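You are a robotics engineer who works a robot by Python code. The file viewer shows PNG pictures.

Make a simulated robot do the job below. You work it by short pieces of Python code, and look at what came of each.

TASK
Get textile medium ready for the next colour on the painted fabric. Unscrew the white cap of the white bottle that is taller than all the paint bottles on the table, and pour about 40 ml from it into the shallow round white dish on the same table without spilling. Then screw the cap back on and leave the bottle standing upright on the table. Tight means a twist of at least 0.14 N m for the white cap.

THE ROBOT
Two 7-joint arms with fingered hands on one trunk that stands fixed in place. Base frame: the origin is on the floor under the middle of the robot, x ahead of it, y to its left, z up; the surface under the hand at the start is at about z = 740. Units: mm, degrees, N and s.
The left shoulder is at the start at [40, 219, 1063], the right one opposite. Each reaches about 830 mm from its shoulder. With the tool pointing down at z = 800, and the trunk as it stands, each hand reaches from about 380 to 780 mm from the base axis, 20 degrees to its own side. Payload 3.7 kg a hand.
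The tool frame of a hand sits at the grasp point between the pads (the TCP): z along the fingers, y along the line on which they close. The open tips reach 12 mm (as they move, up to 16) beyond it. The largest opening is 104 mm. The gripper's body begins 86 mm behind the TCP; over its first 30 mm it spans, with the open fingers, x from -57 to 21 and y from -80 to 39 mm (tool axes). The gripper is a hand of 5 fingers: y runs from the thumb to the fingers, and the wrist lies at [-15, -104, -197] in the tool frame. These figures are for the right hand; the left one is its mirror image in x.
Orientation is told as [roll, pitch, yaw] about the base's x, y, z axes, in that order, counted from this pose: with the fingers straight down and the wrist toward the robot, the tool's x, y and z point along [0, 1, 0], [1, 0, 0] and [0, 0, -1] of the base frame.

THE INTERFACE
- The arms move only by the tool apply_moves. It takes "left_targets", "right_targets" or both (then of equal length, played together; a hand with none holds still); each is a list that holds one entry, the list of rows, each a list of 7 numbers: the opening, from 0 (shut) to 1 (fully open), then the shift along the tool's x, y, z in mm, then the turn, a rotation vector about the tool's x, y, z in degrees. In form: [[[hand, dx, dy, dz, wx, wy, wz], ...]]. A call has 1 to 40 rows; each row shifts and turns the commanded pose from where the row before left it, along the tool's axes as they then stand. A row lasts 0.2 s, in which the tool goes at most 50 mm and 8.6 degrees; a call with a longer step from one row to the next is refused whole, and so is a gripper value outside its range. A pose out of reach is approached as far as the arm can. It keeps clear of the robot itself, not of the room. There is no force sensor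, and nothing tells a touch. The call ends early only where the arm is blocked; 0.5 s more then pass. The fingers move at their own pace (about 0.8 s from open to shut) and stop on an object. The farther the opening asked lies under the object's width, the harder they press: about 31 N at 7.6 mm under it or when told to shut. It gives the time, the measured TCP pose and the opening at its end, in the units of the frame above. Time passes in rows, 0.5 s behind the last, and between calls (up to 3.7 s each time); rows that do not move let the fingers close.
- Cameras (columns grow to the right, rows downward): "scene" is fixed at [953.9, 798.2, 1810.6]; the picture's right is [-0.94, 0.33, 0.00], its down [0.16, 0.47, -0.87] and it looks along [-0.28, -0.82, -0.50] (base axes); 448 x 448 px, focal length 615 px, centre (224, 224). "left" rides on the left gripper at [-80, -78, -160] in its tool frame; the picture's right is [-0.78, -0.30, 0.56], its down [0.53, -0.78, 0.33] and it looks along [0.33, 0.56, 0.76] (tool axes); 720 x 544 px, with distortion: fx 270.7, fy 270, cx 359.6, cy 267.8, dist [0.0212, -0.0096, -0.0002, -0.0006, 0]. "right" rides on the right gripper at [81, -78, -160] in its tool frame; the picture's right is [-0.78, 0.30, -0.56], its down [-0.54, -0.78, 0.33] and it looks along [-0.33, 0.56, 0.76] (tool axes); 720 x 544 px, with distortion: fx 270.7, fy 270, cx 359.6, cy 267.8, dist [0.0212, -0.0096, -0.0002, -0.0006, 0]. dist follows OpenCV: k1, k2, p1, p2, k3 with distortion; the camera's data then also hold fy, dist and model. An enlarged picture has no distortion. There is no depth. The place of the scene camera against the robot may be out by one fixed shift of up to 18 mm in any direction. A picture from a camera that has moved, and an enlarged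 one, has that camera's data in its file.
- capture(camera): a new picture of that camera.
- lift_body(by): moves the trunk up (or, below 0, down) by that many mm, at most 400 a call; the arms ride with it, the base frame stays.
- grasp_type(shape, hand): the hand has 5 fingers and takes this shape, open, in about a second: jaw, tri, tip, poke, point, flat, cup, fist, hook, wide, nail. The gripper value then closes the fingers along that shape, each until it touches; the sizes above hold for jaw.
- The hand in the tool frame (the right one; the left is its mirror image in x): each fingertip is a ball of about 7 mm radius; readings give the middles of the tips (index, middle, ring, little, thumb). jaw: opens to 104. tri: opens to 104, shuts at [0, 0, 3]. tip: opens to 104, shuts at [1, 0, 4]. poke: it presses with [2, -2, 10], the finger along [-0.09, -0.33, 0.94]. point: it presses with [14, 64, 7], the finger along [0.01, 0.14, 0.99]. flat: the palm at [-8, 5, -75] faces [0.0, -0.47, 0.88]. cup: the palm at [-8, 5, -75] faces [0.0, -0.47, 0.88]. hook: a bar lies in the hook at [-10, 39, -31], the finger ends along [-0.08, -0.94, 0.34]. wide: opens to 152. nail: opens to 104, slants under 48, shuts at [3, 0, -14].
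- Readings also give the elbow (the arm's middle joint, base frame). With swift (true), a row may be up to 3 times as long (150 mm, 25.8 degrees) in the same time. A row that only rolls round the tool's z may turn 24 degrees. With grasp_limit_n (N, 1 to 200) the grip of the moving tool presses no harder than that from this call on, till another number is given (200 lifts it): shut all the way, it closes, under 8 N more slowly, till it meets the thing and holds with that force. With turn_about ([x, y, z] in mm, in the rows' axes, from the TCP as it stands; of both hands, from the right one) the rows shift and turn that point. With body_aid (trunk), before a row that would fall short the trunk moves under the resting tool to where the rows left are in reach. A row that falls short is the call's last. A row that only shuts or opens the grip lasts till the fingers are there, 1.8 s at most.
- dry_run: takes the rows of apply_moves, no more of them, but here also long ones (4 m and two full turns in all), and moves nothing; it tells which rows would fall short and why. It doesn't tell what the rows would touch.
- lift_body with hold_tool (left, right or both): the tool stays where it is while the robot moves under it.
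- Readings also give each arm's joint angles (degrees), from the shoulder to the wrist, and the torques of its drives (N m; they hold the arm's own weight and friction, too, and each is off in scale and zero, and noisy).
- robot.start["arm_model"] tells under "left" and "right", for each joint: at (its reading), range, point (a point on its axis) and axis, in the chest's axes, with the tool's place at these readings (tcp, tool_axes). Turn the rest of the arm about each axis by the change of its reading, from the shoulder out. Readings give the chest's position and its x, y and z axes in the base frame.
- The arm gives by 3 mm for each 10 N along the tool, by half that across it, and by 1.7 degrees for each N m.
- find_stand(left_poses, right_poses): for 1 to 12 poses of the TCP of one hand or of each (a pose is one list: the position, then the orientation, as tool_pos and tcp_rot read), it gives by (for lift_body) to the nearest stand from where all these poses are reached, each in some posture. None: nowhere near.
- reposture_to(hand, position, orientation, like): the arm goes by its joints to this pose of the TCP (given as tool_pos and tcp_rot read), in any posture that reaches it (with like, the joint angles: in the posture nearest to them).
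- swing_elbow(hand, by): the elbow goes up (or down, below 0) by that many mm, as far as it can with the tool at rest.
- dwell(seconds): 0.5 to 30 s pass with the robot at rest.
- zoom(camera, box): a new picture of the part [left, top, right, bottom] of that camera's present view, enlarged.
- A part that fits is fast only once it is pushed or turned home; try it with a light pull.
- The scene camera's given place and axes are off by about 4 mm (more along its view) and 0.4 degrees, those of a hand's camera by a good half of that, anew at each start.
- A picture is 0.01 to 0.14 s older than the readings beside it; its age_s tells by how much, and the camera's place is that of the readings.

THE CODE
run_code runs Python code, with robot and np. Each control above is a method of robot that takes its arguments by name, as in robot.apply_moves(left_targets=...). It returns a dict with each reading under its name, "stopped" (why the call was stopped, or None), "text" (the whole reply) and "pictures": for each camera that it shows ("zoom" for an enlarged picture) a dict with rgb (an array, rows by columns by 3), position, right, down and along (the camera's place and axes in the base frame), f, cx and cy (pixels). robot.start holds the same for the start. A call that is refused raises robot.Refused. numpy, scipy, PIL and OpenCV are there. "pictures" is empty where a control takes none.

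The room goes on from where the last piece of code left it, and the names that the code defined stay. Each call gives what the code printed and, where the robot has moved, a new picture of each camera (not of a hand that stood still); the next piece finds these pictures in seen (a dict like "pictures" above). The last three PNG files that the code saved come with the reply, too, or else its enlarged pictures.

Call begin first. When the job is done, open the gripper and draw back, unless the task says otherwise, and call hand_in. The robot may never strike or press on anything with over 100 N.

Request:
begin()

```text
The code runs in /workdir/runs/start0.
time: 0.0
left_tool_pos: [418.7, -84.0, 1072.6]
left_tcp_rot: [0.2, 0.0, -0.1]
left_grip_width: 103.8
left_shape: jaw
left_fingertips: [[-6.0, 58.1, 3.4], [10.4, 59.4, 3.8], [28.1, 60.2, 0.2], [42.4, 57.6, -18.9], [0.2, -59.3, 2.6]]
left_joint angles: [107.4, 0.9, -68.2, 93.9, 70.4, -111.5, 85.4]
left_joint torques: [13.17, 2.27, 6.66, -0.24, -0.59, 0.2, -0.01]
left_elbow: [342.4, 205.5, 1166.0]
right_tool_pos: [323.1, -420.2, 1049.3]
right_tcp_rot: [0.1, 0.0, 0.1]
right_grip_width: 103.6
right_shape: jaw
right_fingertips: [[6.4, 57.8, 2.9], [-10.7, 59.0, 4.1], [-27.9, 59.3, -0.8], [-43.0, 57.1, -19.2], [-0.7, -59.0, 1.9]]
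right_joint angles: [47.6, 119.5, -23.3, 121.4, 110.6, -66.7, 18.2]
right_joint torques: [1.89, 7.71, 5.15, -2.91, -0.28, 0.74, 0.07]
right_elbow: [-58.7, -500.8, 1178.2]
trunk travel left (down, up): [-300.0, 171.0]
chest position: [0.2, -2.5, 1062.1]
chest axes: [[1.0, 0.0, -0.0004], [0.0, 1.0, 0.0023], [0.0004, -0.0023, 1.0]]
at 0 s; pictures: scene, right, left
```

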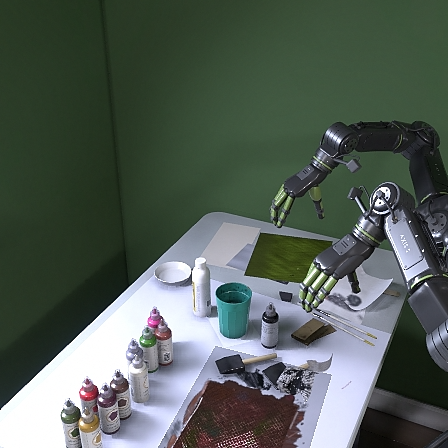

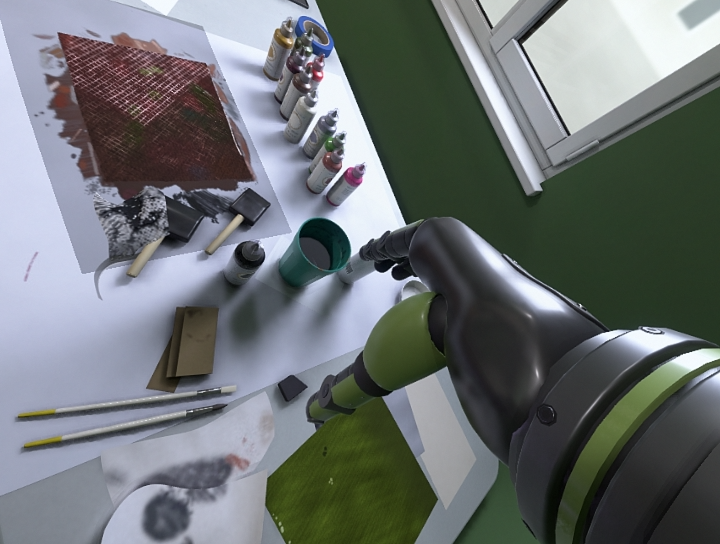

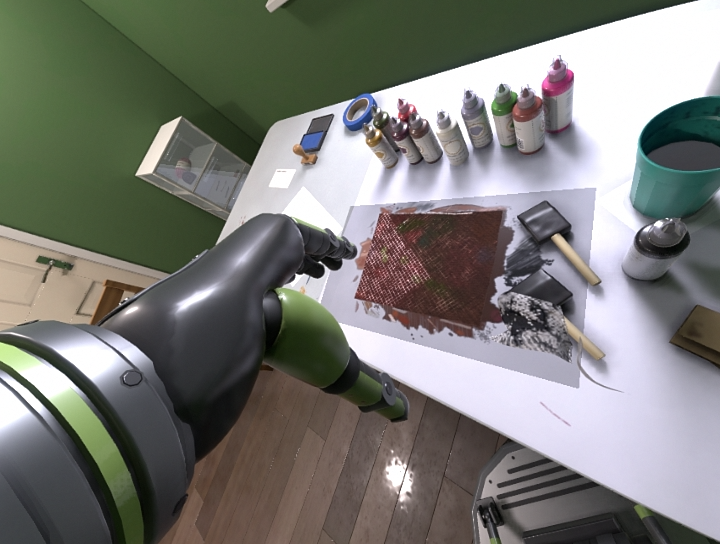

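```python
import pprint
s=robot.start
for k,v in s.items():
    if k not in('pictures','text'): print(k, v)
for c,p in s['pictures'].items():
    print(c,{k:v for k,v in p.items() if k!='rgb'})
z=robot.zoom(camera='scene',box=[140,230,290,380])
z2=robot.zoom(camera='scene',box=[145,245,225,325])
print({k:v for k,v in z['pictures']['zoom'].items() if k!='rgb'})
```

```text
stopped None
time 0.0
left_tool_pos [418.7, -84.0, 1072.6]
left_tcp_rot [0.2, 0.0, -0.1]
left_grip_width 103.8
left_shape jaw
left_fingertips [[-6.0, 58.1, 3.4], [10.4, 59.4, 3.8], [28.1, 60.2, 0.2], [42.4, 57.6, -18.9], [0.2, -59.3, 2.6]]
left_joint angles [107.4, 0.9, -68.2, 93.9, 70.4, -111.5, 85.4]
left_joint torques [13.17, 2.27, 6.66, -0.24, -0.59, 0.2, -0.01]
left_elbow [342.4, 205.5, 1166.0]
right_tool_pos [323.1, -420.2, 1049.3]
right_tcp_rot [0.1, 0.0, 0.1]
right_grip_width 103.6
right_shape jaw
right_fingertips [[6.4, 57.8, 2.9], [-10.7, 59.0, 4.1], [-27.9, 59.3, -0.8], [-43.0, 57.1, -19.2], [-0.7, -59.0, 1.9]]
right_joint angles [47.6, 119.5, -23.3, 121.4, 110.6, -66.7, 18.2]
right_joint torques [1.89, 7.71, 5.15, -2.91, -0.28, 0.74, 0.07]
right_elbow [-58.7, -500.8, 1178.2]
trunk travel left (down, up) [-300.0, 171.0]
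chest position [0.2, -2.5, 1062.1]
chest axes [[1.0, 0.0, -0.0004], [0.0, 1.0, 0.0023], [0.0004, -0.0023, 1.0]]
arm_model {'left': {'at': [107.36, 0.93, -68.17, 93.88, 70.39, -111.48, 85.41], 'range': [[-66.0, 170.0], [-23.0, 147.0], [-147.0, 147.0], [2.0, 144.0], [-164.0, 164.0], [-115.0, 115.0], [-172.0, 172.0]], 'point': [[39.6, 153.1, 0.3], [39.6, 221.6, 0.1], [130.4, 223.2, 28.5], [340.4, 208.4, 102.0], [344.2, 120.7, 140.4], [312.1, -63.8, 208.2], [345.3, -63.9, 164.3]], 'axis': [[0.0, -1.0, 0.0023], [-0.2987, 0.0022, 0.9544], [-0.9542, -0.0169, -0.2986], [0.283, -0.3739, -0.8833], [0.161, 0.9264, -0.3405], [-0.7957, -0.0822, -0.6], [-0.6023, 0.0028, 0.7983]], 'slides': [False, False, False, False, False, False, False], 'tcp': [416.7, -79.5, 11.1], 'tool_axes': [[-0.0001, 1.0, -0.0036], [1.0, 0.0001, 0.0006], [0.0006, -0.0036, -1.0]]}, 'right': {'at': [47.63, 119.47, -23.3, 121.42, 110.64, -66.67, 18.25], 'range': [[-66.0, 170.0], [-23.0, 147.0], [-147.0, 147.0], [2.0, 144.0], [-164.0, 164.0], [-115.0, 115.0], [-172.0, 172.0]], 'point': [[39.6, -148.2, 0.9], [39.6, -216.7, 1.1], [5.0, -299.5, 32.8], [-58.2, -496.5, 115.8], [32.2, -486.3, 145.6], [218.3, -428.9, 187.0], [251.5, -429.1, 143.1]], 'axis': [[0.0, -1.0, 0.0023], [-0.6736, -0.0017, -0.7391], [-0.3636, -0.8699, 0.3334], [-0.3246, 0.4537, 0.8299], [0.9347, 0.2883, 0.2079], [0.2501, -0.949, 0.1918], [0.6021, -0.0027, -0.7984]], 'slides': [False, False, False, False, False, False, False], 'tcp': [322.8, -414.6, -10.3], 'tool_axes': [[-0.0001, 1.0, -0.0035], [1.0, 0.0001, 0.0003], [0.0003, -0.0035, -1.0]]}}
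scene {'position': array([ 953.9,  798.2, 1810.6]), 'right': array([-0.9445,  0.3286,  0.    ]), 'down': array([ 0.1648,  0.4735, -0.8652]), 'along': array([-0.2843, -0.8172, -0.5014]), 'f': 615.4, 'cx': 224.0, 'cy': 224.0, 'age_s': 0.09}
right {'position': array([ 246.4, -339.2, 1208.1]), 'right': array([ 0.2974, -0.777 ,  0.5548]), 'down': array([-0.7768, -0.5347, -0.3325]), 'along': array([ 0.555 , -0.3321, -0.7626]), 'f': 270.7, 'cx': 359.6, 'cy': 267.8, 'fy': 270.0, 'dist': array([ 0.0212, -0.0096, -0.0002, -0.0006,  0.    ]), 'model': 'radial', 'age_s': 0.105}
left {'position': array([ 339.3, -165.7, 1232.4]), 'right': array([-0.2969, -0.7754, -0.5573]), 'down': array([-0.7773,  0.5352, -0.3306]), 'along': array([ 0.5546,  0.335 , -0.7617]), 'f': 270.7, 'cx': 359.6, 'cy': 267.8, 'fy': 270.0, 'dist': array([ 0.0212, -0.0096, -0.0002, -0.0006,  0.    ]), 'model': 'radial', 'age_s': 0.115}
{'position': array([ 953.9,  798.2, 1810.6]), 'right': array([-0.9445,  0.3286,  0.    ]), 'down': array([ 0.1648,  0.4735, -0.8652]), 'along': array([-0.2843, -0.8172, -0.5014]), 'f': 1838.1, 'cx': 250.9, 'cy': -17.9, 'age_s': 0.09}
at 0 s; pictures: 002_zoom.png, 003_zoom.png
```

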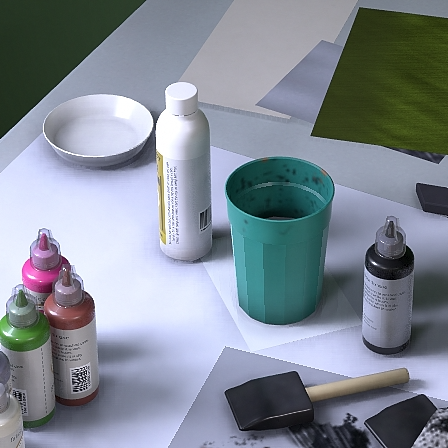

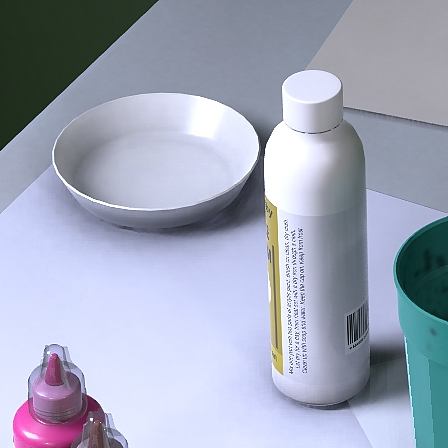

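```python
import cv2, json
from PIL import Image
from scipy.spatial.transform import Rotation as Rot
np.set_printoptions(precision=2,suppress=True,linewidth=160)
def ray(p,u,v):
    if p.get('dist') is not None:
        K=np.array([[p['f'],0,p['cx']],[0,p['fy'],p['cy']],[0,0,1]])
        x,y=cv2.undistortPoints(np.array([[[u,v]]],float),K,np.array(p['dist']))[0,0]
    else:
        x=(u-p['cx'])/p['f'];y=(v-p['cy'])/p['f']
    d=np.array(p['along'])+x*np.array(p['right'])+y*np.array(p['down'])
    return np.array(p['position'],float),d/np.linalg.norm(d)
def onz(p,u,v,z):
    o,d=ray(p,u,v);return o+d*(z-o[2])/d[2]
def proj(p,P):
    P=np.atleast_2d(P)-np.array(p['position'])
    c=np.stack([P@p['right'],P@p['down'],P@p['along']],1)
    if p.get('dist') is not None:
        K=np.array([[p['f'],0,p['cx']],[0,p['fy'],p['cy']],[0,0,1]])
        return cv2.projectPoints(c,np.zeros(3),np.zeros(3),K,np.array(p['dist']))[0][:,0]
    return np.stack([p['cx']+p['f']*c[:,0]/c[:,2],p['cy']+p['f']*c[:,1]/c[:,2]],1)
def tri(*obs):
    A=np.zeros((3,3));b=np.zeros(3);rs=[]
    for p,u,v in obs:
        o,d=ray(p,u,v);M=np.eye(3)-np.outer(d,d);A+=M;b+=M@o;rs.append((o,M))
    X=np.linalg.solve(A,b)
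    return X,[round(float(np.linalg.norm(M@(X-o))),1) for o,M in rs]
P0=robot.start['pictures']
Z1=z['pictures']['zoom'];Z2=z2['pictures']['zoom']
print('bottle base',onz(Z2,322,378,740),'dish',onz(Z2,158,150,765), 'cup',onz(Z1,280,298,740),'black',onz(Z1,386,338,740))
print('black tip',tri((Z1,391,217),(P0['right'],256,243),(P0['left'],678,221)))
print('pink tip',tri((Z1,44,230),(P0['right'],363,165),(P0['left'],558,56)))
a=robot.zoom(camera='right',box=[260,170,440,350])
b=robot.zoom(camera='left',box=[500,40,720,300])
```

```text
bottle base [ 564.53 -502.96  740.  ] dish [ 597.94 -686.86  765.  ] cup [ 507.72 -405.01  740.  ] black [ 438.85 -324.33  740.  ]
black tip (array([ 432.9 , -338.41,  864.06]), [3.4, 4.0, 6.4])
pink tip (array([ 715.  , -417.81,  864.42]), [3.8, 2.9, 6.5])
at 0 s; pictures: 004_zoom.png, 005_zoom.png
```

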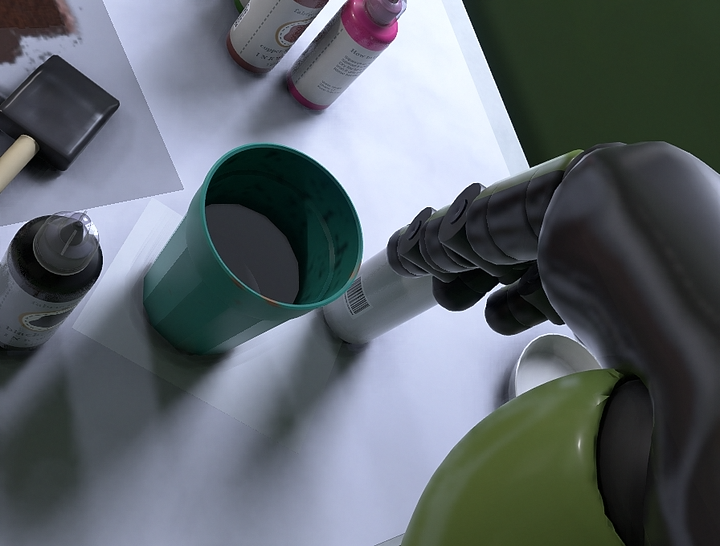

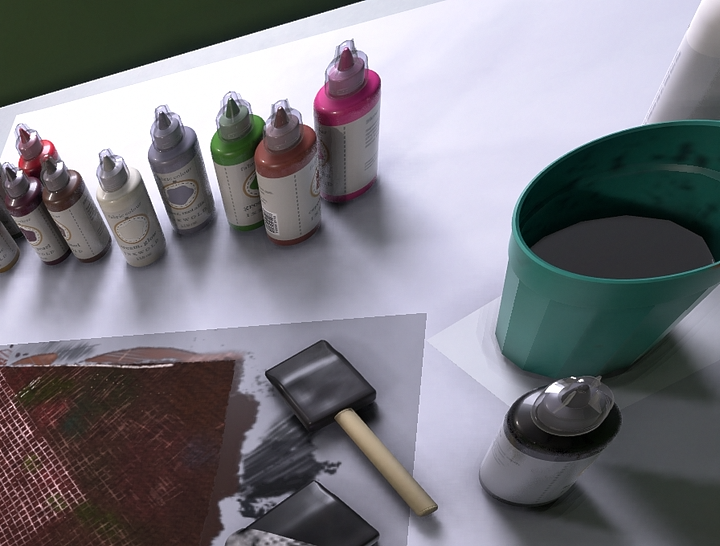

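```python
from scipy.optimize import least_squares
R0=np.array([[0,1,0],[1,0,0],[0,0,-1]],float).T
def rpy2R(r): return Rot.from_euler('xyz',r,degrees=True).as_matrix()@R0
def R2rpy(R): return Rot.from_matrix(R@R0.T).as_euler('xyz',degrees=True)
def rv(v): return Rot.from_rotvec(np.array(v,float),degrees=True).as_matrix()
def Rz(a): return rv([0,0,a])
AM=robot.start['arm_model']
ST=dict(robot.start)
def fk(h,q,chest=None,full=False):
    m=AM[h];R=np.eye(3);t=np.zeros(3);pts=[]
    for i in range(7):
        a=np.array(m['axis'][i]);a=a/np.linalg.norm(a);p=np.array(m['point'][i])
        pts.append(R@p+t)
        Ri=rv(a*(q[i]-m['at'][i]));ti=p-Ri@p
        t=R@ti+t;R=R@Ri
    c=np.array(ST['chest position'] if chest is None else chest)
    P=R@np.array(m['tcp'])+t+c;RR=R@np.array(m['tool_axes']).T
    if full: return P,RR,np.array(pts)+c
    return P,RR
def ik(h,P,R,q0,chest=None,w=0.02):
    rg=np.array(AM[h]['range']);q0=np.clip(np.array(q0,float),rg[:,0]+1.1,rg[:,1]-1.1)
    def f(q):
        p,r=fk(h,q,chest)
        return np.r_[p-P,3*Rot.from_matrix(r@R.T).as_rotvec(degrees=True),w*(q-q0)]
    s=least_squares(f,q0,bounds=(rg[:,0]+1,rg[:,1]-1),max_nfev=60)
    return s.x,np.linalg.norm(s.fun[:6])
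def upd(r):
    for k,v in r.items():
        if k not in('pictures',): ST[k]=v
    return r
def pose(h): return np.array(ST[h+'_tool_pos'],float),rpy2R(ST[h+'_tcp_rot'])
CMD={h:pose(h) for h in('left','right')}
GR={'left':1.0,'right':1.0}
def status(h=None):
    for hh in ([h] if h else ['left','right']):
        p,R=pose(hh);pc,Rc=CMD[hh]
        print(hh,'pos',p,'rpy',ST[hh+'_tcp_rot'],'w',ST[hh+'_grip_width'],'err',p-pc,Rot.from_matrix(R@Rc.T).as_rotvec(degrees=True),'\n   q',ST[hh+'_joint angles'],'elb',ST[hh+'_elbow'],'\n   tq',ST[hh+'_joint torques'])
    print('t',ST['time'],'stopped',ST['stopped'],'chest',ST['chest position'])
def interp(p0,Ra,p1,Rb,mm=25,deg=6,n=None):
    w=Rot.from_matrix(Ra.T@Rb).as_rotvec(degrees=True)
    if n is None: n=int(max(1,np.ceil(np.linalg.norm(p1-p0)/mm),np.ceil(np.linalg.norm(w)/deg)))
    return [(p0+(p1-p0)*i/n,Ra@rv(w*i/n)) for i in range(1,n+1)]
def torows(start,poses,g):
    rows=[];p,R=start
    for i,(p1,R1) in enumerate(poses):
        gi=g[i] if hasattr(g,'__len__') else g
        rows.append([float(gi)]+[float(x) for x in R.T@(p1-p)]+[float(x) for x in Rot.from_matrix(R.T@R1).as_rotvec(degrees=True)])
        p,R=p1,R1
    return rows
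def run(h,poses,g=None,**kw):
    if g is None: g=GR[h]
    r=None
    for i in range(0,len(poses),40):
        ps=poses[i:i+40]
        rows=torows(CMD[h],ps,g)
        r=upd(robot.apply_moves(**{h+'_targets':[rows]},**kw))
        GR[h]=g;CMD[h]=ps[-1]
        if r['stopped']:
            print('STOPPED',r['text']);CMD[h]=pose(h);break
    return r
def go(h,p=None,R=None,g=None,mm=25,deg=6,**kw):
    p0,Ra=CMD[h]
    p=p0 if p is None else np.array(p,float);R=Ra if R is None else R
    return run(h,interp(p0,Ra,p,R,mm,deg),g,**kw)
def dry(h,ways,mm=40,deg=8):
    cur=CMD[h];ps=[]
    for p,R in ways:
        ps+=interp(cur[0],cur[1],np.array(p,float),R,mm,deg);cur=ps[-1]
    if len(ps)>40: ps=[(np.array(p,float),R) for p,R in ways]
    r=robot.dry_run(**{h+'_targets':[torows(CMD[h],ps,GR[h])]})
    print(r['text']);return r
for h in('left','right'):
    P,R,pts=fk(h,ST[h+'_joint angles'],full=True);print(P,pose(h)[0]);print(pts)
r=dry('right',[([430,-640,1060],rpy2R([0,0,-20]))])
print(r.keys())
```

```text
[ 416.68  -82.07 1073.22] [ 418.7  -84.  1072.6]
[[  39.8   150.6  1062.4 ]
 [  39.8   219.1  1062.2 ]
 [ 130.58  220.65 1090.66]
 [ 340.53  205.73 1164.3 ]
 [ 344.24  118.   1202.64]
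 [ 311.96  -66.53 1270.27]
 [ 345.19  -66.6  1226.39]]
[ 322.9  -417.52 1051.74] [ 323.1 -420.2 1049.3]
[[  39.8  -150.7  1063.  ]
 [  39.8  -219.2  1063.2 ]
 [   5.18 -301.98 1094.95]
 [ -58.05 -498.92 1178.05]
 [  32.37 -488.78 1207.81]
 [ 218.52 -431.49 1249.13]
 [ 251.69 -431.77 1205.21]]
every row is in reach
right fingertips at the last pose, as now bent (base frame): [[486.0, -652.0, 1058.0], [482.0, -669.0, 1058.0], [476.0, -685.0, 1062.0], [469.0, -698.0, 1081.0], [374.0, -618.0, 1059.0]]
dict_keys(['stopped', 'text', 'every row is in reach', 'right fingertips at the last pose, as now bent (base frame)', 'pictures'])
at 0 s; pictures: scene
```

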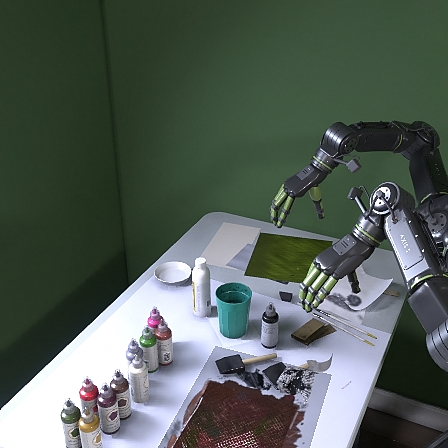

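```python
r=go('right',[420,-660,1040],rpy2R([0,0,-25]),mm=35);status('right')
```

```text
right pos [ 419.8 -657.  1041.1] rpy [-0.2, 0.1, -25.2] w 103.7 err [-0.2  3.   1.1] [-0.14  0.18 -0.2 ] 
   q [3.8, 109.4, 3.1, 70.5, 101.1, -66.0, 7.8] elb [51.6, -519.4, 1167.0] 
   tq [6.22, 15.21, 5.89, -1.22, -0.14, 0.69, 0.05]
t 2.8 stopped None chest [0.8, -2.5, 1061.6]
at 3 s; pictures: scene, right
```

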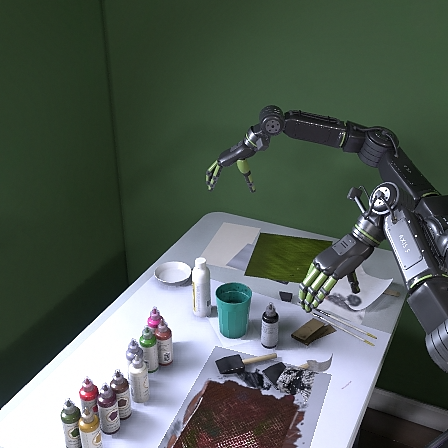

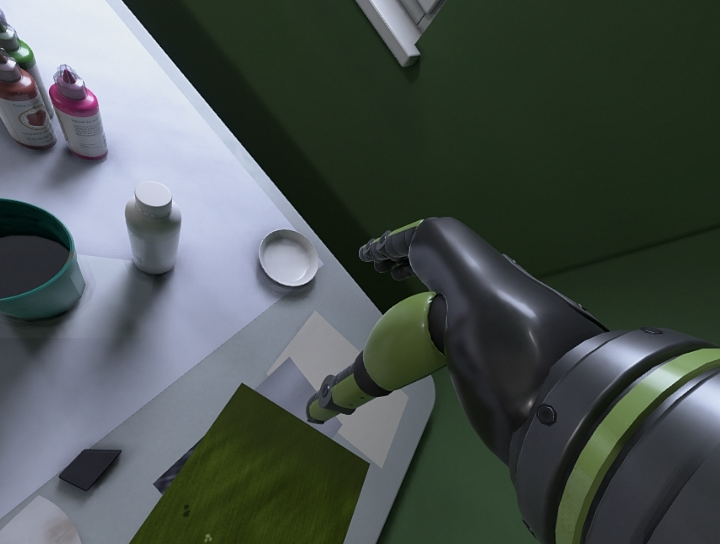

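```python
V1=seen['right']
def zm(cam,box):
    return robot.zoom(camera=cam,box=[int(round(b)) for b in box])['pictures']['zoom']
A1=zm('right',[93,168,213,288]);A2=zm('right',[228,198,348,318])
for p in(A1,A2):print(p['rgb'].shape,{k:v for k,v in p.items() if k!='rgb'})
```

```text
(546, 720, 3) {'position': array([ 383.1, -551.4, 1199.1]), 'right': array([-0.06, -0.83,  0.56]), 'down': array([-0.93, -0.15, -0.33]), 'along': array([ 0.36, -0.54, -0.76]), 'f': 1238.5, 'cx': 1294.5, 'cy': 454.0, 'age_s': 0.088}
(546, 720, 3) {'position': array([ 383.1, -551.4, 1199.1]), 'right': array([-0.06, -0.83,  0.56]), 'down': array([-0.93, -0.15, -0.33]), 'along': array([ 0.36, -0.54, -0.76]), 'f': 1231.6, 'cx': 684.0, 'cy': 317.7, 'age_s': 0.088}
at 3 s; pictures: 010_zoom.png, 011_zoom.png
```

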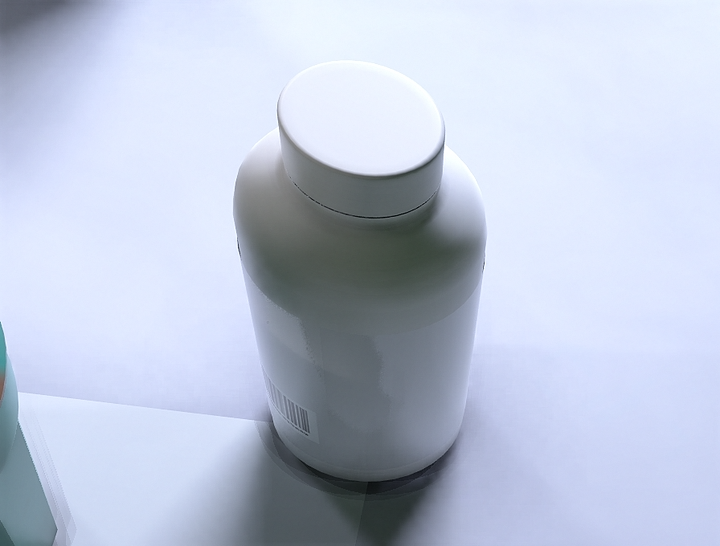

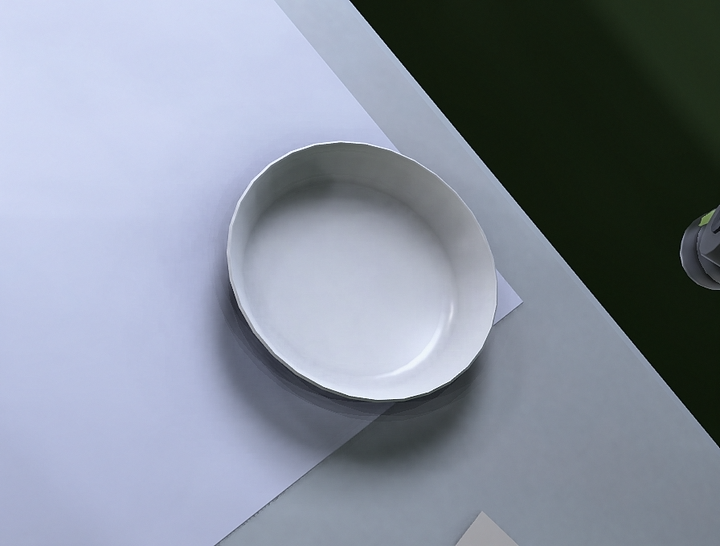

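```python
def circfit(P):
    P=np.array(P)[:,:2];A=np.c_[2*P,np.ones(len(P))];s=np.linalg.lstsq(A,(P**2).sum(1),rcond=None)[0]
    r=np.sqrt(s[2]+s[0]**2+s[1]**2);return s[:2],r,np.std(np.linalg.norm(P-s[:2],axis=1))
def cz(p,pts,z): return circfit([onz(p,u,v,z) for u,v in pts])
print('cap',tri((A1,361,118),(Z2,312,86)))
print('dish',tri((A2,361,270),(Z2,156,151)))
print('pink tip',tri((V1,63,66),(P0['right'],363,165),(P0['left'],558,56)))
capA=[(277,108),(290,80),(340,60),(400,73),(436,105),(445,135),(425,165),(380,177),(330,168),(292,143)]
rimA=[(228,250),(240,200),(275,162),(340,141),(400,152),(450,187),(485,235),(497,290),(487,340),(455,378),(385,401),(320,388),(272,355),(240,305)]
rimZ=[(52,157),(70,121),(110,100),(165,92),(215,100),(250,122),(260,148),(245,180),(200,203),(150,209),(100,203),(65,183)]
for zz in(905,915,925):print(zz,cz(A1,capA,zz))
for zz in(755,760,765,770):print(zz,cz(A2,rimA,zz),cz(Z2,rimZ,zz))
print('black thing',tri((V1,121,450),(P0['right'],307,387)))
print('green corner',tri((V1,242,383),(P0['scene'],244,275)), onz(V1,242,383,740), onz(P0['scene'],244,275,740))
print(onz(V1,435,390,740),onz(V1,130,0,740),onz(P0['left'],400,385,740),onz(P0['left'],640,510,740))
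```

```text
cap (array([ 561.63, -518.24,  903.22]), [0.1, 0.1])
dish (array([ 592.4 , -713.74,  745.42]), [0.3, 0.3])
pink tip (array([ 706.18, -415.54,  873.6 ]), [0.4, 4.1, 3.7])
905 (array([ 560.52, -518.86]), np.float64(14.452809948171648), np.float64(0.14308389832924148))
915 (array([ 554.49, -519.96]), np.float64(13.961384924435693), np.float64(0.13821875387739904))
925 (array([ 548.46, -521.07]), np.float64(13.469959900680061), np.float64(0.13335360942555902))
755 (array([ 589.54, -714.25]), np.float64(56.47865793232876), np.float64(0.33681267934951714)) (array([ 595.17, -701.86]), np.float64(55.968977766442606), np.float64(0.4002342681279317))
760 (array([ 587.21, -712.42]), np.float64(55.842780225363526), np.float64(0.3330205978436703)) (array([ 596.87, -694.75]), np.float64(55.70387271828795), np.float64(0.39833850141646815))
765 (array([ 584.89, -710.58]), np.float64(55.20690251841049), np.float64(0.3292285163378303)) (array([ 598.56, -687.65]), np.float64(55.43876767012939), np.float64(0.3964427347049861))
770 (array([ 582.57, -708.75]), np.float64(54.57102481145033), np.float64(0.3254364348319618)) (array([ 600.26, -680.54]), np.float64(55.173662621976895), np.float64(0.39454696799348854))
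black thing (array([ 318.17, -528.96,  744.68]), [0.7, 0.7])
green corner (array([ 380.89, -656.78,  723.24]), [1.5, 1.5]) [ 379.67 -652.44  740.  ] [ 390.98 -635.14  740.  ]
[  336.09 -1063.9    740.  ] [1055.44 -397.96  740.  ] [426.15  59.2  740.  ] [ 204.68 -161.86  740.  ]
at 3 s; pictures: none, as the robot has not moved
```

```python
def Rside(phi,pitch=0):
    # right hand: x up, z along azimuth phi
    zt=np.array([np.cos(np.radians(phi)),np.sin(np.radians(phi)),0]);x=np.array([0,0,1.]);y=np.cross(zt,x)
    return np.c_[x,y,zt]@rv([0,pitch,0])
def track(h,ways,q=None,chest=None,verbose=True,start=None):
    q=np.array(ST[h+'_joint angles'] if q is None else q,float);cur=CMD[h] if start is None else start
    for p,R in ways:
        em=0
        for pp,RR in interp(cur[0],cur[1],np.array(p,float),R,50,12):
            q,e=ik(h,pp,RR,q,chest);em=max(em,e)
        cur=(np.array(p,float),R)
        if verbose:
            pts=fk(h,q,chest,True)[2];print(np.round(p),'q',np.round(q),'err %.1f'%em,'elb',np.round(pts[3]),'wr',np.round(pts[5]))
    return q
for phi in(20,35,50):
    R=Rside(phi);B=np.array([555,-520,825.])
    print(phi);track('right',[(B-120*R[:,2]+[0,0,150],R),(B-120*R[:,2],R),(B+10*R[:,2],R)])
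    dry('right',[(B-120*R[:,2]+[0,0,150],R),(B-120*R[:,2],R),(B+10*R[:,2],R)])
s1=zm('scene',[180,90,448,358])
```

```text
20
[ 442. -561.  975.] q [  82.  110. -105.  112.  128.   29.   50.] err 0.0 elb [ -51. -524. 1070.] wr [ 221. -530.  960.]
[ 442. -561.  825.] q [  73.   90. -127.   96.  114.   58.   72.] err 0.0 elb [  50. -537. 1048.] wr [ 221. -530.  810.]
[ 564. -517.  825.] q [  75.   72. -123.   85.  129.   55.   64.] err 0.0 elb [ 146. -517. 1025.] wr [ 343. -486.  810.]
every row is in reach
right fingertips at the last pose, as now bent (base frame): [[587.0, -569.0, 832.0], [588.0, -570.0, 815.0], [584.0, -571.0, 798.0], [566.0, -576.0, 783.0], [546.0, -459.0, 826.0]]
35
[ 457. -589.  975.] q [ 134.  116. -132.   92.  163.  -15.   -1.] err 0.0 elb [ -39. -512.  967.] wr [ 235. -616.  960.]
[ 457. -589.  825.] q [ 167.  139. -146.   75.  133.  -34.   -3.] err 0.0 elb [   5. -436.  833.] wr [ 235. -616.  810.]
[ 563. -514.  825.] q [ 169.  146. -146.   94.   87.  -29.   39.] err 81.2 elb [   8. -406.  808.] wr [ 264. -542.  853.]
every row is in reach
right fingertips at the last pose, as now bent (base frame): [[599.0, -559.0, 832.0], [600.0, -559.0, 815.0], [597.0, -562.0, 798.0], [580.0, -571.0, 783.0], [531.0, -464.0, 826.0]]
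50
[ 478. -612.  975.] q [ 152.  107. -146.   70.  163.  -40.    0.] err 11.7 elb [  15. -525.  981.] wr [ 261. -684.  970.]
[ 478. -612.  825.] q [ 169.  133. -146.   68.  130.  -44.    2.] err 39.8 elb [  17. -461.  857.] wr [ 236. -656.  837.]
[ 561. -512.  825.] q [ 169.  144. -146.   91.  100.  -34.   27.] err 88.4 elb [   9. -416.  815.] wr [ 264. -558.  852.]
every row is in reach
right fingertips at the last pose, as now bent (base frame): [[608.0, -546.0, 832.0], [609.0, -546.0, 815.0], [607.0, -549.0, 798.0], [593.0, -563.0, 783.0], [518.0, -472.0, 826.0]]
at 3 s; pictures: scene, 015_zoom.png
```

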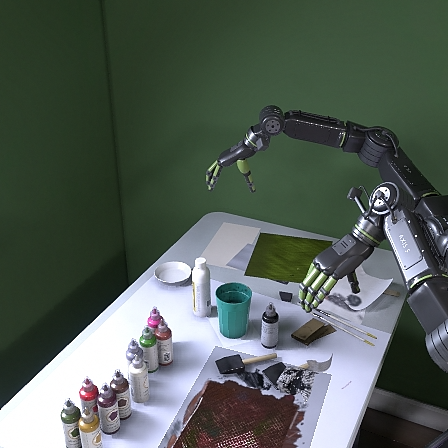

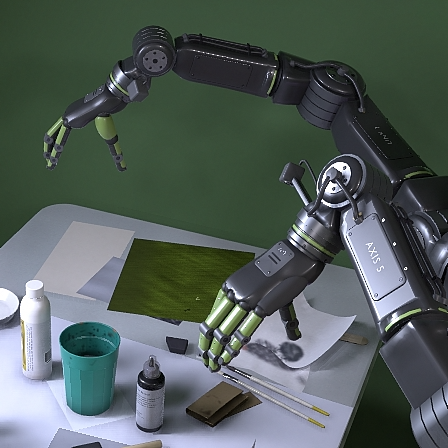

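```python
def sols(h,P,R,chest=None,n=25,seed=0):
    rng=np.random.default_rng(seed);rg=np.array(AM[h]['range']);out=[]
    for i in range(n):
        q0=rng.uniform(rg[:,0]*.8+5,rg[:,1]*.8)
        q,e=ik(h,P,R,q0,chest,w=0.003)
        if e<1:
            pts=fk(h,q,chest,True)[2];m=np.min(np.minimum(q-rg[:,0],rg[:,1]-q))
            out.append((pts[3][2],m,q,pts[3]))
    out.sort(key=lambda t:-t[0]);return out
def show(o,k=12):
    for z_,m,q,e in o[:k]: print('  q',np.round(q),'margin %d'%m,'elb',np.round(e))
import time;t0=time.time()
R=Rside(35);B=np.array([555,-520,825.])
print('grasp');show(sols('right',B+10*R[:,2],R),25)
print(time.time()-t0)
```

```text
grasp
  q [ 89.  24. 146.  75. 162.  89. 127.] margin 1 elb [ 324. -361. 1040.]
  q [  61.   75. -105.   75.   97.   43.   88.] margin 41 elb [ 128. -520. 1010.]
  q [  60.   75. -104.   75.   96.   43.   88.] margin 43 elb [ 127. -520. 1009.]
  q [ 52.  75. -92.  75.  93.  41.  88.] margin 54 elb [ 119. -521. 1000.]
  q [ 50.  75. -90.  75. -87. -40. -92.] margin 56 elb [ 118. -521.  999.]
  q [ 42.  75. -79.  75. -90. -38. -92.] margin 67 elb [ 111. -520.  990.]
  q [ 76.  12. 126.  75.   5. -91. -35.] margin 20 elb [ 336. -302.  980.]
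  q [ 13.  69. -37.  75.  74.  27.  91.] margin 69 elb [  84. -512.  947.]
  q [  6.  65. -24.  75.  62.  22.  96.] margin 69 elb [  74. -503.  924.]
  q [  1.  50.   2.  75.  -5.  13. 145.] margin 27 elb [  64. -463.  861.]
  q [  1.  48.   4.  75. -17.  13. 154.] margin 17 elb [  64. -457.  853.]
  q [  2.  44.  10.  75. -39.  16. 171.] margin 1 elb [  67. -441.  837.]
  q [  4.  36.  19.  75. 116. -22.   7.] margin 48 elb [  78. -412.  813.]
  q [ 34.   6.  69.  75.  59. -66.   4.] margin 29 elb [ 223. -274.  808.]
  q [   6.   32.   24.   75.  -74.   27. -169.] margin 3 elb [  88. -394.  802.]
  q [ 29.   9.  62.  75.  65. -61.   7.] margin 31 elb [ 201. -285.  796.]
  q [  8.  29.  28.  75.  99. -31.  13.] margin 51 elb [  97. -380.  795.]
  q [  26.   10.   58.   75. -112.   57. -171.] margin 1 elb [ 186. -294.  790.]
  q [  10.   26.   32.   75.  -85.   34. -166.] margin 5 elb [ 105. -369.  790.]
  q [  12.   24.   35.   75.  -89.   37. -166.] margin 6 elb [ 114. -359.  787.]
  q [  13.   22.   37.   75.  -92.   39. -166.] margin 5 elb [ 121. -350.  785.]
  q [ 14.  20.  40.  75.  85. -42.  14.] margin 43 elb [ 129. -342.  783.]
4.022762775421143
at 3 s; pictures: none, as the robot has not moved
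```

```python
Rg=Rside(35)
Ppre=np.array([470,-620,1010.])
q1,e=ik('right',Ppre,Rg,[55,100,-85,95,90,25,85]);print(q1,e,fk('right',q1,full=True)[2][[3,5]])
for zz in (950,900,825):
    q2,e=ik('right',np.array([470,-620,zz]),Rg,[50,90,-85,95,90,35,85]);print(zz,q2,e,fk('right',q2,full=True)[2][[3,5]])
q0=np.array(ST['right_joint angles'])
for s_ in np.linspace(0,1,6): print(fk('right',q0+(q1-q0)*s_)[0])
```

```text
[ 43.36 104.02 -70.34  83.77  63.6   30.68 126.42] 0.034243192543889175 [[   5.15 -531.42 1110.54]
 [ 248.48 -647.6   994.86]]
950 [ 45.78  98.61 -80.05  80.02  69.17  37.03 118.77] 0.023368782275119775 [[  22.81 -535.72 1085.36]
 [ 248.49 -647.6   934.87]]
900 [ 46.18  93.2  -87.12  75.03  72.98  43.2  114.86] 0.019147366757888026 [[  42.8  -537.01 1062.52]
 [ 248.49 -647.6   884.89]]
825 [ 41.81  83.03 -92.98  63.76  77.71  52.75 112.97] 0.020515577663840705 [[  78.6  -531.7  1019.18]
 [ 248.49 -647.6   809.9 ]]
[ 418.9  -655.21 1044.27]
[ 447.33 -698.68 1033.62]
[ 469.85 -720.3  1029.72]
[ 484.38 -712.59 1026.86]
[ 486.18 -676.29 1020.53]
[ 470.   -619.99 1010.  ]
at 3 s; pictures: none, as the robot has not moved
```

```python
def repo(h,p,R,like=None):
    kw={} if like is None else {'like':[float(x) for x in like]}
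    r=upd(robot.reposture_to(hand=h,position=[float(x) for x in p],orientation=[float(x) for x in R2rpy(R)],**kw))
    CMD[h]=(np.array(p,float),R);return r
print(R2rpy(Rg))
r=repo('right',Ppre,Rg,q1);status('right')
```

```text
[ 90.   0. -55.]
right pos [ 469.2 -619.8 1010.1] rpy [90.0, -0.1, -54.6] w 103.7 err [-0.8  0.2  0.1] [-0.08 -0.06  0.4 ] 
   q [42.5, 104.5, -69.7, 84.4, 64.2, 30.9, 125.8] elb [7.0, -531.6, 1114.7] 
   tq [3.81, 12.48, 6.39, -1.61, 0.1, 0.87, -0.01]
t 6.0 stopped None chest [2.0, -2.8, 1064.0]
at 6 s; pictures: scene, right
```

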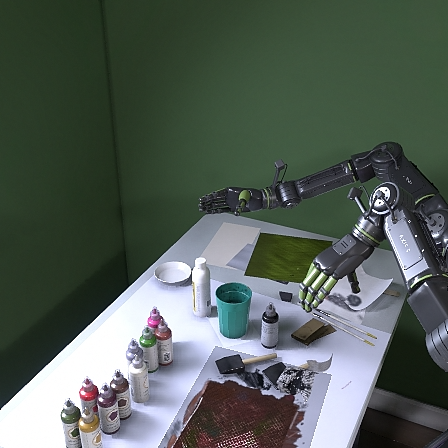

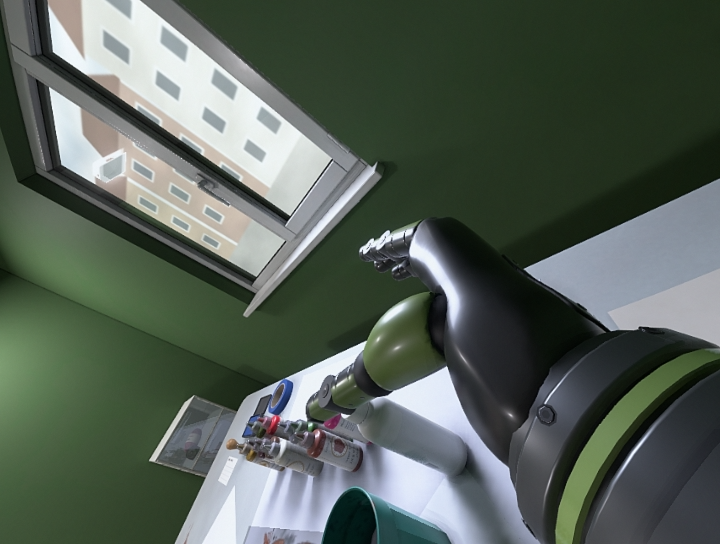

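```python
r=go('right',[470,-620,870]);status('right')
def virt(p,target,half,size=700,up=(0,0,1)):
    o=np.array(p['position'],float);a=np.array(target,float)-o;D=np.linalg.norm(a);a/=D
    rt=np.cross(a,np.array(up,float));rt/=np.linalg.norm(rt);dn=np.cross(a,rt)
    f=size/2*D/half
    v={'position':o,'right':rt,'down':dn,'along':a,'f':f,'cx':size/2,'cy':size/2}
    uu,vv=np.meshgrid(np.arange(size),np.arange(size))
    P=o+100*(a+((uu.ravel()-size/2)/f)[:,None]*rt+((vv.ravel()-size/2)/f)[:,None]*dn)
    m=proj(p,P).reshape(size,size,2).astype(np.float32)
    v['rgb']=cv2.remap(np.ascontiguousarray(p['rgb']),m[...,0],m[...,1],cv2.INTER_CUBIC)
    return v
def look(cam,target,half,name=None,size=700,up=(0,0,1),k=1.1):
    p=robot.capture(camera=cam)['pictures'][cam]
    v=virt(p,target,half,32,up)
    cs=[v['position']+100*(v['along']+(a*16/v['f'])*v['right']+(b*16/v['f'])*v['down']) for a,b in[(k,0),(-k,0),(0,k),(0,-k),(.8,.8),(-.8,.8),(.8,-.8),(-.8,-.8)]]
    uv=proj(p,np.array(cs));H,W=p['rgb'].shape[:2]
    box=[max(0,uv[:,0].min()),max(0,uv[:,1].min()),min(W,uv[:,0].max()),min(H,uv[:,1].max())]
    zp=zm(cam,box);v=virt(zp,target,half,size,up);v['src']=zp
    if name: save(v,name)
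    return v
def save(v,name,pts=None,col=(255,0,0)):
    im=np.ascontiguousarray(v['rgb']).copy()
    if pts is not None:
        for u,w in proj(v,np.array(pts)): cv2.circle(im,(int(round(u)),int(round(w))),1,col,-1)
    Image.fromarray(im).save(name+'.png')
B1=look('right',[555,-520,830],110,'b1')
B2=look('right',[555,-520,895],35,'b2')
```

```text
right pos [ 470.3 -619.7  869.4] rpy [89.9, -0.2, -54.7] w 103.7 err [ 0.3  0.3 -0.6] [-0.22 -0.03  0.3 ] 
   q [37.2, 89.9, -82.1, 71.8, 74.9, 47.0, 113.0] elb [54.7, -537.1, 1049.5] 
   tq [6.25, 13.58, 5.16, -1.51, 0.3, 0.98, -0.12]
t 7.7 stopped None chest [2.2, -2.9, 1064.1]
at 8 s; pictures: scene, right, b1.png, b2.png
```

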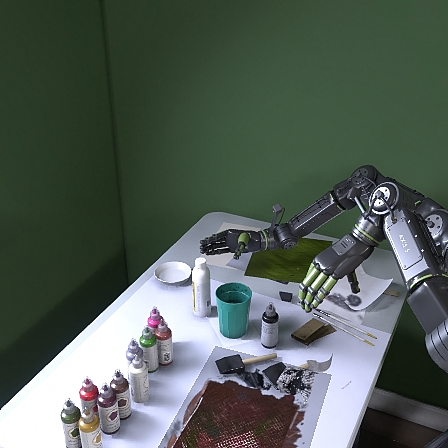

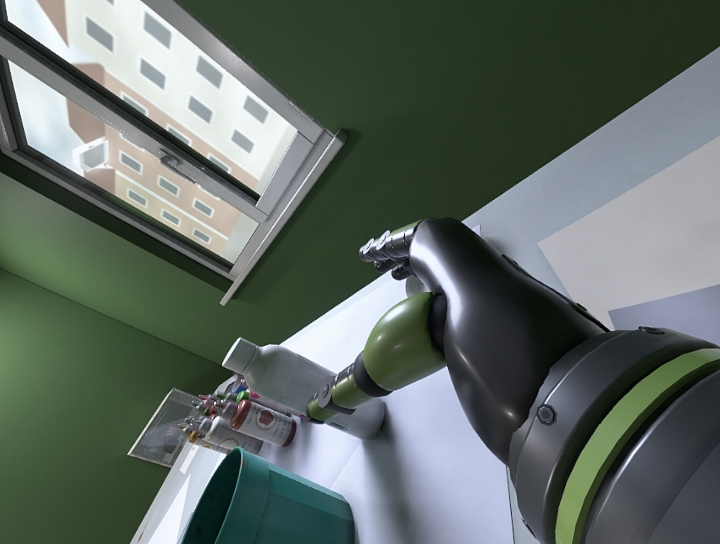

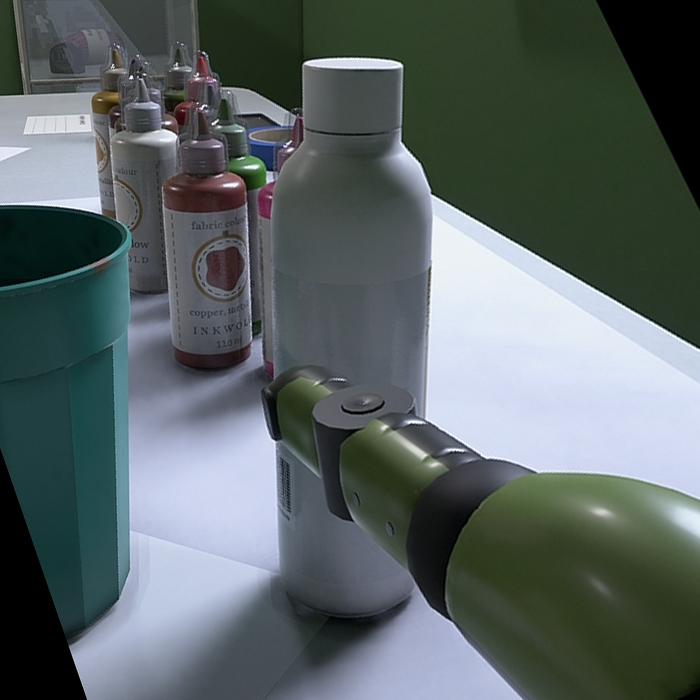

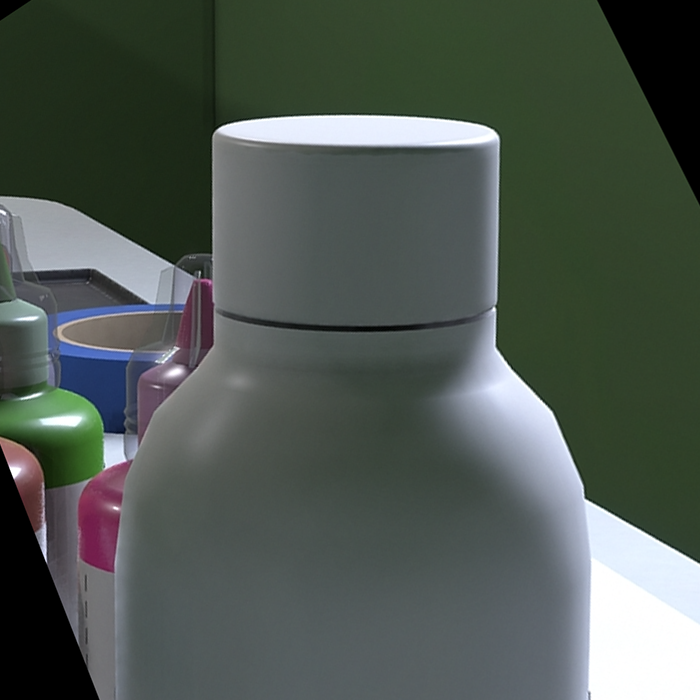

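```python
X,e=tri((A1,361,118),(B2,356,130));print('cap top',X,e)
def onplane(p,u,v,P):
    o,d=ray(p,u,v);n=np.array(P)-o;n[2]=0;n/=np.linalg.norm(n)
    return o+d*((np.array(P)-o)@n)/(d@n)
def prof(p,u,v,P):
    Q=onplane(p,u,v,P);return round(float(np.linalg.norm((Q-P)[:2])),1),round(float(Q[2]),1)
for u,v in[(213,135),(499,135),(215,308),(497,305),(497,347),(553,412),(584,485),(591,560),(116,560)]:print(u,v,prof(B2,u,v,X))
for u,v in[(274,280),(431,270),(280,570),(415,580)]:print(u,v,prof(B1,u,v,X))
for zz in (735,740,745):print(zz,cz(B1,[(291,598),(305,609),(330,617),(352,618),(380,614),(400,605)],zz))
for zz in (860,865,870,875):print('cup',zz,cz(V1,[(0,198),(40,208),(65,228),(76,255),(62,280),(30,294),(0,299)],zz), cz(B1,[(0,206),(60,208),(110,218),(132,240),(110,265),(60,280),(0,290)],zz))
```

```text
cap top [ 553.62 -520.45  917.1 ] [0.8, 0.8]
213 135 (13.2, 916.8)
499 135 (14.8, 916.8)
215 308 (13.2, 899.5)
497 305 (14.8, 899.8)
497 347 (14.8, 895.6)
553 412 (20.5, 889.0)
584 485 (23.7, 881.5)
591 560 (24.5, 873.7)
116 560 (23.4, 873.7)
274 280 (22.9, 853.6)
431 270 (24.7, 856.8)
280 570 (23.9, 748.7)
415 580 (22.7, 744.6)
735 (array([ 567.77, -513.38]), np.float64(24.4262938752177), np.float64(0.14071432638677164))
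740 (array([ 561.43, -516.54]), np.float64(23.859295410106135), np.float64(0.13744797712079923))
745 (array([ 555.08, -519.7 ]), np.float64(23.292296945005866), np.float64(0.1341816278548392))
cup 860 (array([ 499.92, -423.05]), np.float64(46.22449614552826), np.float64(1.5814071506351335)) (array([ 514.51, -407.69]), np.float64(49.580007396155025), np.float64(1.0569526297458864))
cup 865 (array([ 498.2 , -424.94]), np.float64(45.54291997116394), np.float64(1.5580894397735905)) (array([ 502.34, -421.06]), np.float64(46.83775034991131), np.float64(0.9984928604015122))
cup 870 (array([ 496.47, -426.84]), np.float64(44.86134379679579), np.float64(1.5347717289119458)) (array([ 490.18, -434.44]), np.float64(44.09549330366205), np.float64(0.9400330910571694))
cup 875 (array([ 494.75, -428.73]), np.float64(44.17976762242925), np.float64(1.5114540180503215)) (array([ 478.02, -447.81]), np.float64(41.35323625741355), np.float64(0.8815733217128124))
at 8 s; pictures: none, as the robot has not moved
```

```python
BOT=np.array([554.0,-521.0]);DISH=np.array([586,-711,765.])
def u2(a): return np.array([np.cos(np.radians(a)),np.sin(np.radians(a)),0])
MO=np.array([90,0,-8.])
def pourpose(d,al,th,lip):
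    R=rv(u2(d+90)*th)@Rside(d-90+al)
    lipT=MO+Rside(d-90+al).T@u2(d)*12
    return np.array(lip)-R@lipT,R
for d in(40,55,70):
  for al in(37,50):
    print('d',d,'al',al)
    lip=DISH-u2(d)*15+[0,0,30]
    ways=[pourpose(d,al,0,lip+[0,0,170]),pourpose(d,al,50,lip+[0,0,60]),pourpose(d,al,75,lip),pourpose(d,al,100,lip)]
    track('right',ways,start=ways[0],q=[40,80,-75,60,80,40,100])
```

```text
d 40 al 37
[ 573. -730.  875.] q [ 51.  68. -74.  58. 151.  44.  38.] err 0.0 elb [ 150. -507.  984.] wr [ 404. -584.  860.]
[ 522. -773.  803.] q [ 49.  70. -85.  51. 143.  43.   7.] err 0.0 elb [ 139. -511.  983.] wr [ 354. -626.  820.]
[ 511. -783.  779.] q [ 50.  69. -90.  48. 143.  43. -14.] err 0.0 elb [ 145. -508.  980.] wr [ 351. -629.  809.]
[ 512. -782.  818.] q [ 58.  74. -92.  58. 150.  44. -49.] err 0.0 elb [ 134. -518. 1008.] wr [ 363. -618.  855.]
d 40 al 50
[ 573. -728.  875.] q [ 48.  71. -73.  53. 128.  31.  60.] err 0.0 elb [ 137. -513.  989.] wr [ 376. -624.  860.]
[ 522. -771.  802.] q [ 52.  75. -85.  51. 138.  25.  11.] err 0.0 elb [ 124. -520. 1003.] wr [ 339. -655.  856.]
[ 510. -781.  777.] q [ 58.  74. -94.  52. 154.  27. -24.] err 0.0 elb [ 134. -518. 1007.] wr [ 349. -646.  855.]
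[ 511. -781.  816.] q [  19.   54.    3.   59.  163.   30. -123.] err 7.8 elb [ 122. -477.  896.] wr [ 379. -617.  892.]
d 55 al 37
[ 579. -733.  875.] q [ 48.  69. -71.  49. 118.  27.  68.] err 0.0 elb [ 143. -509.  983.] wr [ 378. -635.  860.]
[ 540. -787.  803.] q [ 49.  60. -86.  20.  90.  31.  61.] err 0.0 elb [ 177. -484.  952.] wr [ 340. -689.  820.]
[ 532. -800.  779.] q [ 49.  54. -91.   7.  85.  32.  48.] err 2.3 elb [ 196. -464.  933.] wr [ 337. -690.  811.]
[ 533. -799.  818.] q [ 54.  53. -97.   3.  78.  33.  34.] err 17.5 elb [ 208. -462.  943.] wr [ 348. -699.  844.]
d 55 al 50
[ 578. -731.  875.] q [ 53.  66. -81.  32.  70.  30. 121.] err 0.0 elb [ 163. -501.  980.] wr [ 361. -681.  860.]
[ 540. -786.  802.] q [ 55.  58. -95.   8.  52.  30. 104.] err 3.8 elb [ 193. -478.  957.] wr [ 333. -716.  858.]
[ 531. -799.  777.] q [ 55.  57. -94.   7.  52.  25.  79.] err 2.6 elb [ 198. -474.  955.] wr [ 341. -709.  855.]
[ 531. -798.  816.] q [  63.   55. -103.    3.   40.   21.   71.] err 24.2 elb [ 218. -468.  972.] wr [ 366. -710.  899.]
d 70 al 37
[ 584. -734.  875.] q [ 57.  60. -90.  19.  63.  35. 134.] err 0.1 elb [ 189. -485.  972.] wr [ 365. -692.  860.]
[ 562. -796.  803.] q [ 53.  56. -91.   8.  64.  34.  89.] err 35.6 elb [ 196. -472.  949.] wr [ 338. -706.  842.]
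[ 557. -811.  779.] q [ 52.  56. -91.   8.  66.  34.  62.] err 42.1 elb [ 195. -471.  945.] wr [ 337. -703.  834.]
[ 557. -809.  818.] q [ 57.  57. -92.   8.  58.  36.  44.] err 35.5 elb [ 199. -476.  962.] wr [ 345. -712.  866.]
d 70 al 50
[ 584. -732.  875.] q [ 58.  57. -86.   8.  40.  44. 153.] err 22.0 elb [ 203. -474.  965.] wr [ 353. -709.  873.]
[ 561. -795.  802.] q [ 56.  59. -87.   8.  34.  34. 109.] err 45.1 elb [ 194. -480.  966.] wr [ 335. -721.  874.]
[ 555. -810.  777.] q [ 56.  58. -87.   8.  34.  29.  83.] err 44.2 elb [ 198. -477.  963.] wr [ 342. -714.  868.]
[ 556. -809.  816.] q [ 63.  58. -91.   8.  27.  28.  66.] err 33.2 elb [ 207. -478.  981.] wr [ 359. -717.  904.]
at 8 s; pictures: none, as the robot has not moved
```

```python
p,R=pourpose(45,45,85,DISH-u2(45)*15+[0,0,135])
print(p,R2rpy(R));track('right',[([490,-720,900],Rside(5)),(p,R)])
go('right',[490,-720,900],Rside(5));go('right',p,R);status('right')
D1=look('right',DISH-[0,0,8],70,'d1')
```

```text
[ 515.61 -789.39  898.47] [  7.05 -44.78 -49.98]
[ 490 -720  900] q [ 42.  89. -78.  74. 123.  37.  72.] err 0.0 elb [  62. -536. 1050.] wr [ 284. -633.  885.]
[ 516. -789.  898.] q [ 109.   81. -138.   63.  163.   26.  -45.] err 0.5 elb [ 108. -530. 1073.] wr [ 350. -653.  962.]
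right pos [ 513.7 -790.1  899.1] rpy [7.2, -44.7, -50.1] w 103.7 err [-1.91 -0.71  0.63] [ 0.13 -0.03 -0.02] 
   q [109.8, 80.7, -138.1, 63.3, 163.3, 26.3, -45.5] elb [104.2, -527.3, 1078.1] 
   tq [9.09, -5.12, 5.41, -2.02, -0.34, 0.72, 0.01]
t 14.3 stopped None chest [1.9, -4.1, 1070.0]
at 14 s; pictures: scene, right, d1.png
```

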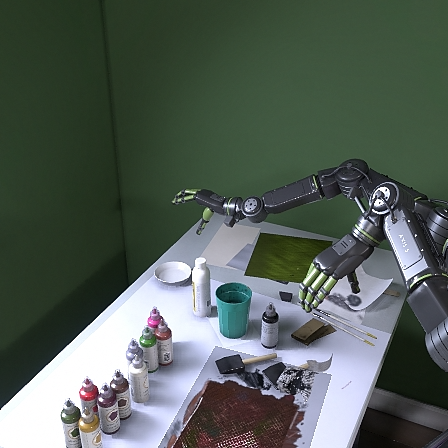

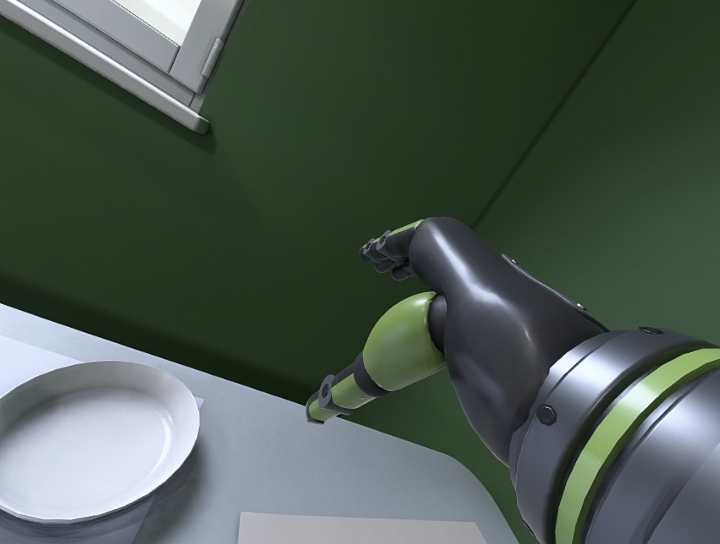

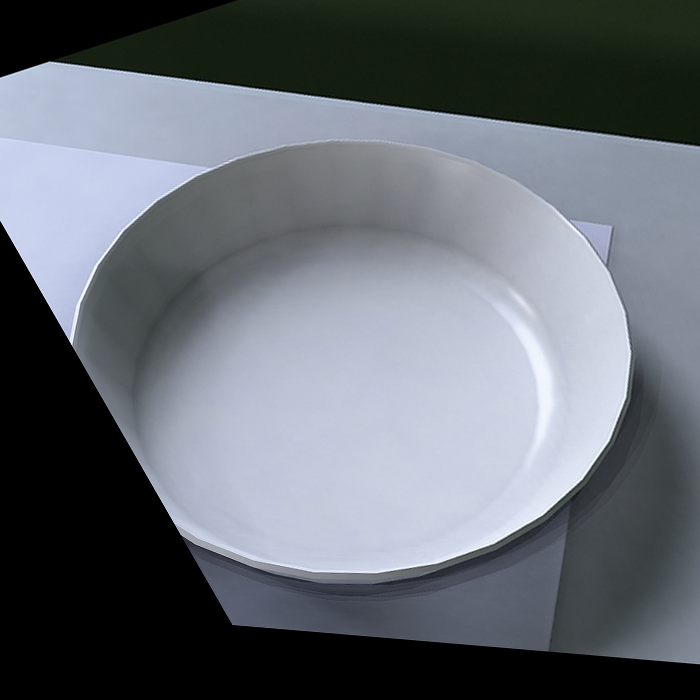

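```python
p,R=pourpose(45,42,75,DISH-u2(45)*15+[0,0,70])
print(p);track('right',[(p,R)])
go('right',g=0.46);go('right',p,R,mm=15);status('right');print(ST['right_fingertips'])
D2=look('right',DISH-[0,0,8],70,'d2')
S2=look('scene',p-60*R[:,2],160,'s2')
```

```text
[ 516.91 -788.5   818.13]
[ 517. -788.  818.] q [  83.   71. -135.   51.  146.   36.    0.] err 0.0 elb [ 155. -516. 1043.] wr [ 344. -656.  867.]
right pos [ 516.7 -787.5  820. ] rpy [21.8, -45.8, -61.3] w 48.2 err [-0.21  1.    1.87] [ 0.06  0.05 -0.28] 
   q [76.7, 74.1, -120.7, 53.0, 144.1, 34.1, -7.0] elb [138.3, -519.2, 1034.5] 
   tq [10.04, 4.28, 3.77, -2.53, -0.26, 1.11, -0.06]
t 17.4 stopped None chest [1.6, -3.4, 1069.1]
[[6.3, 30.8, 3.6], [-10.8, 30.8, 3.7], [-27.4, 31.3, 0.3], [-43.7, 33.6, -11.8], [0.3, -31.8, 3.7]]
at 17 s; pictures: scene, right, d2.png, s2.png
```

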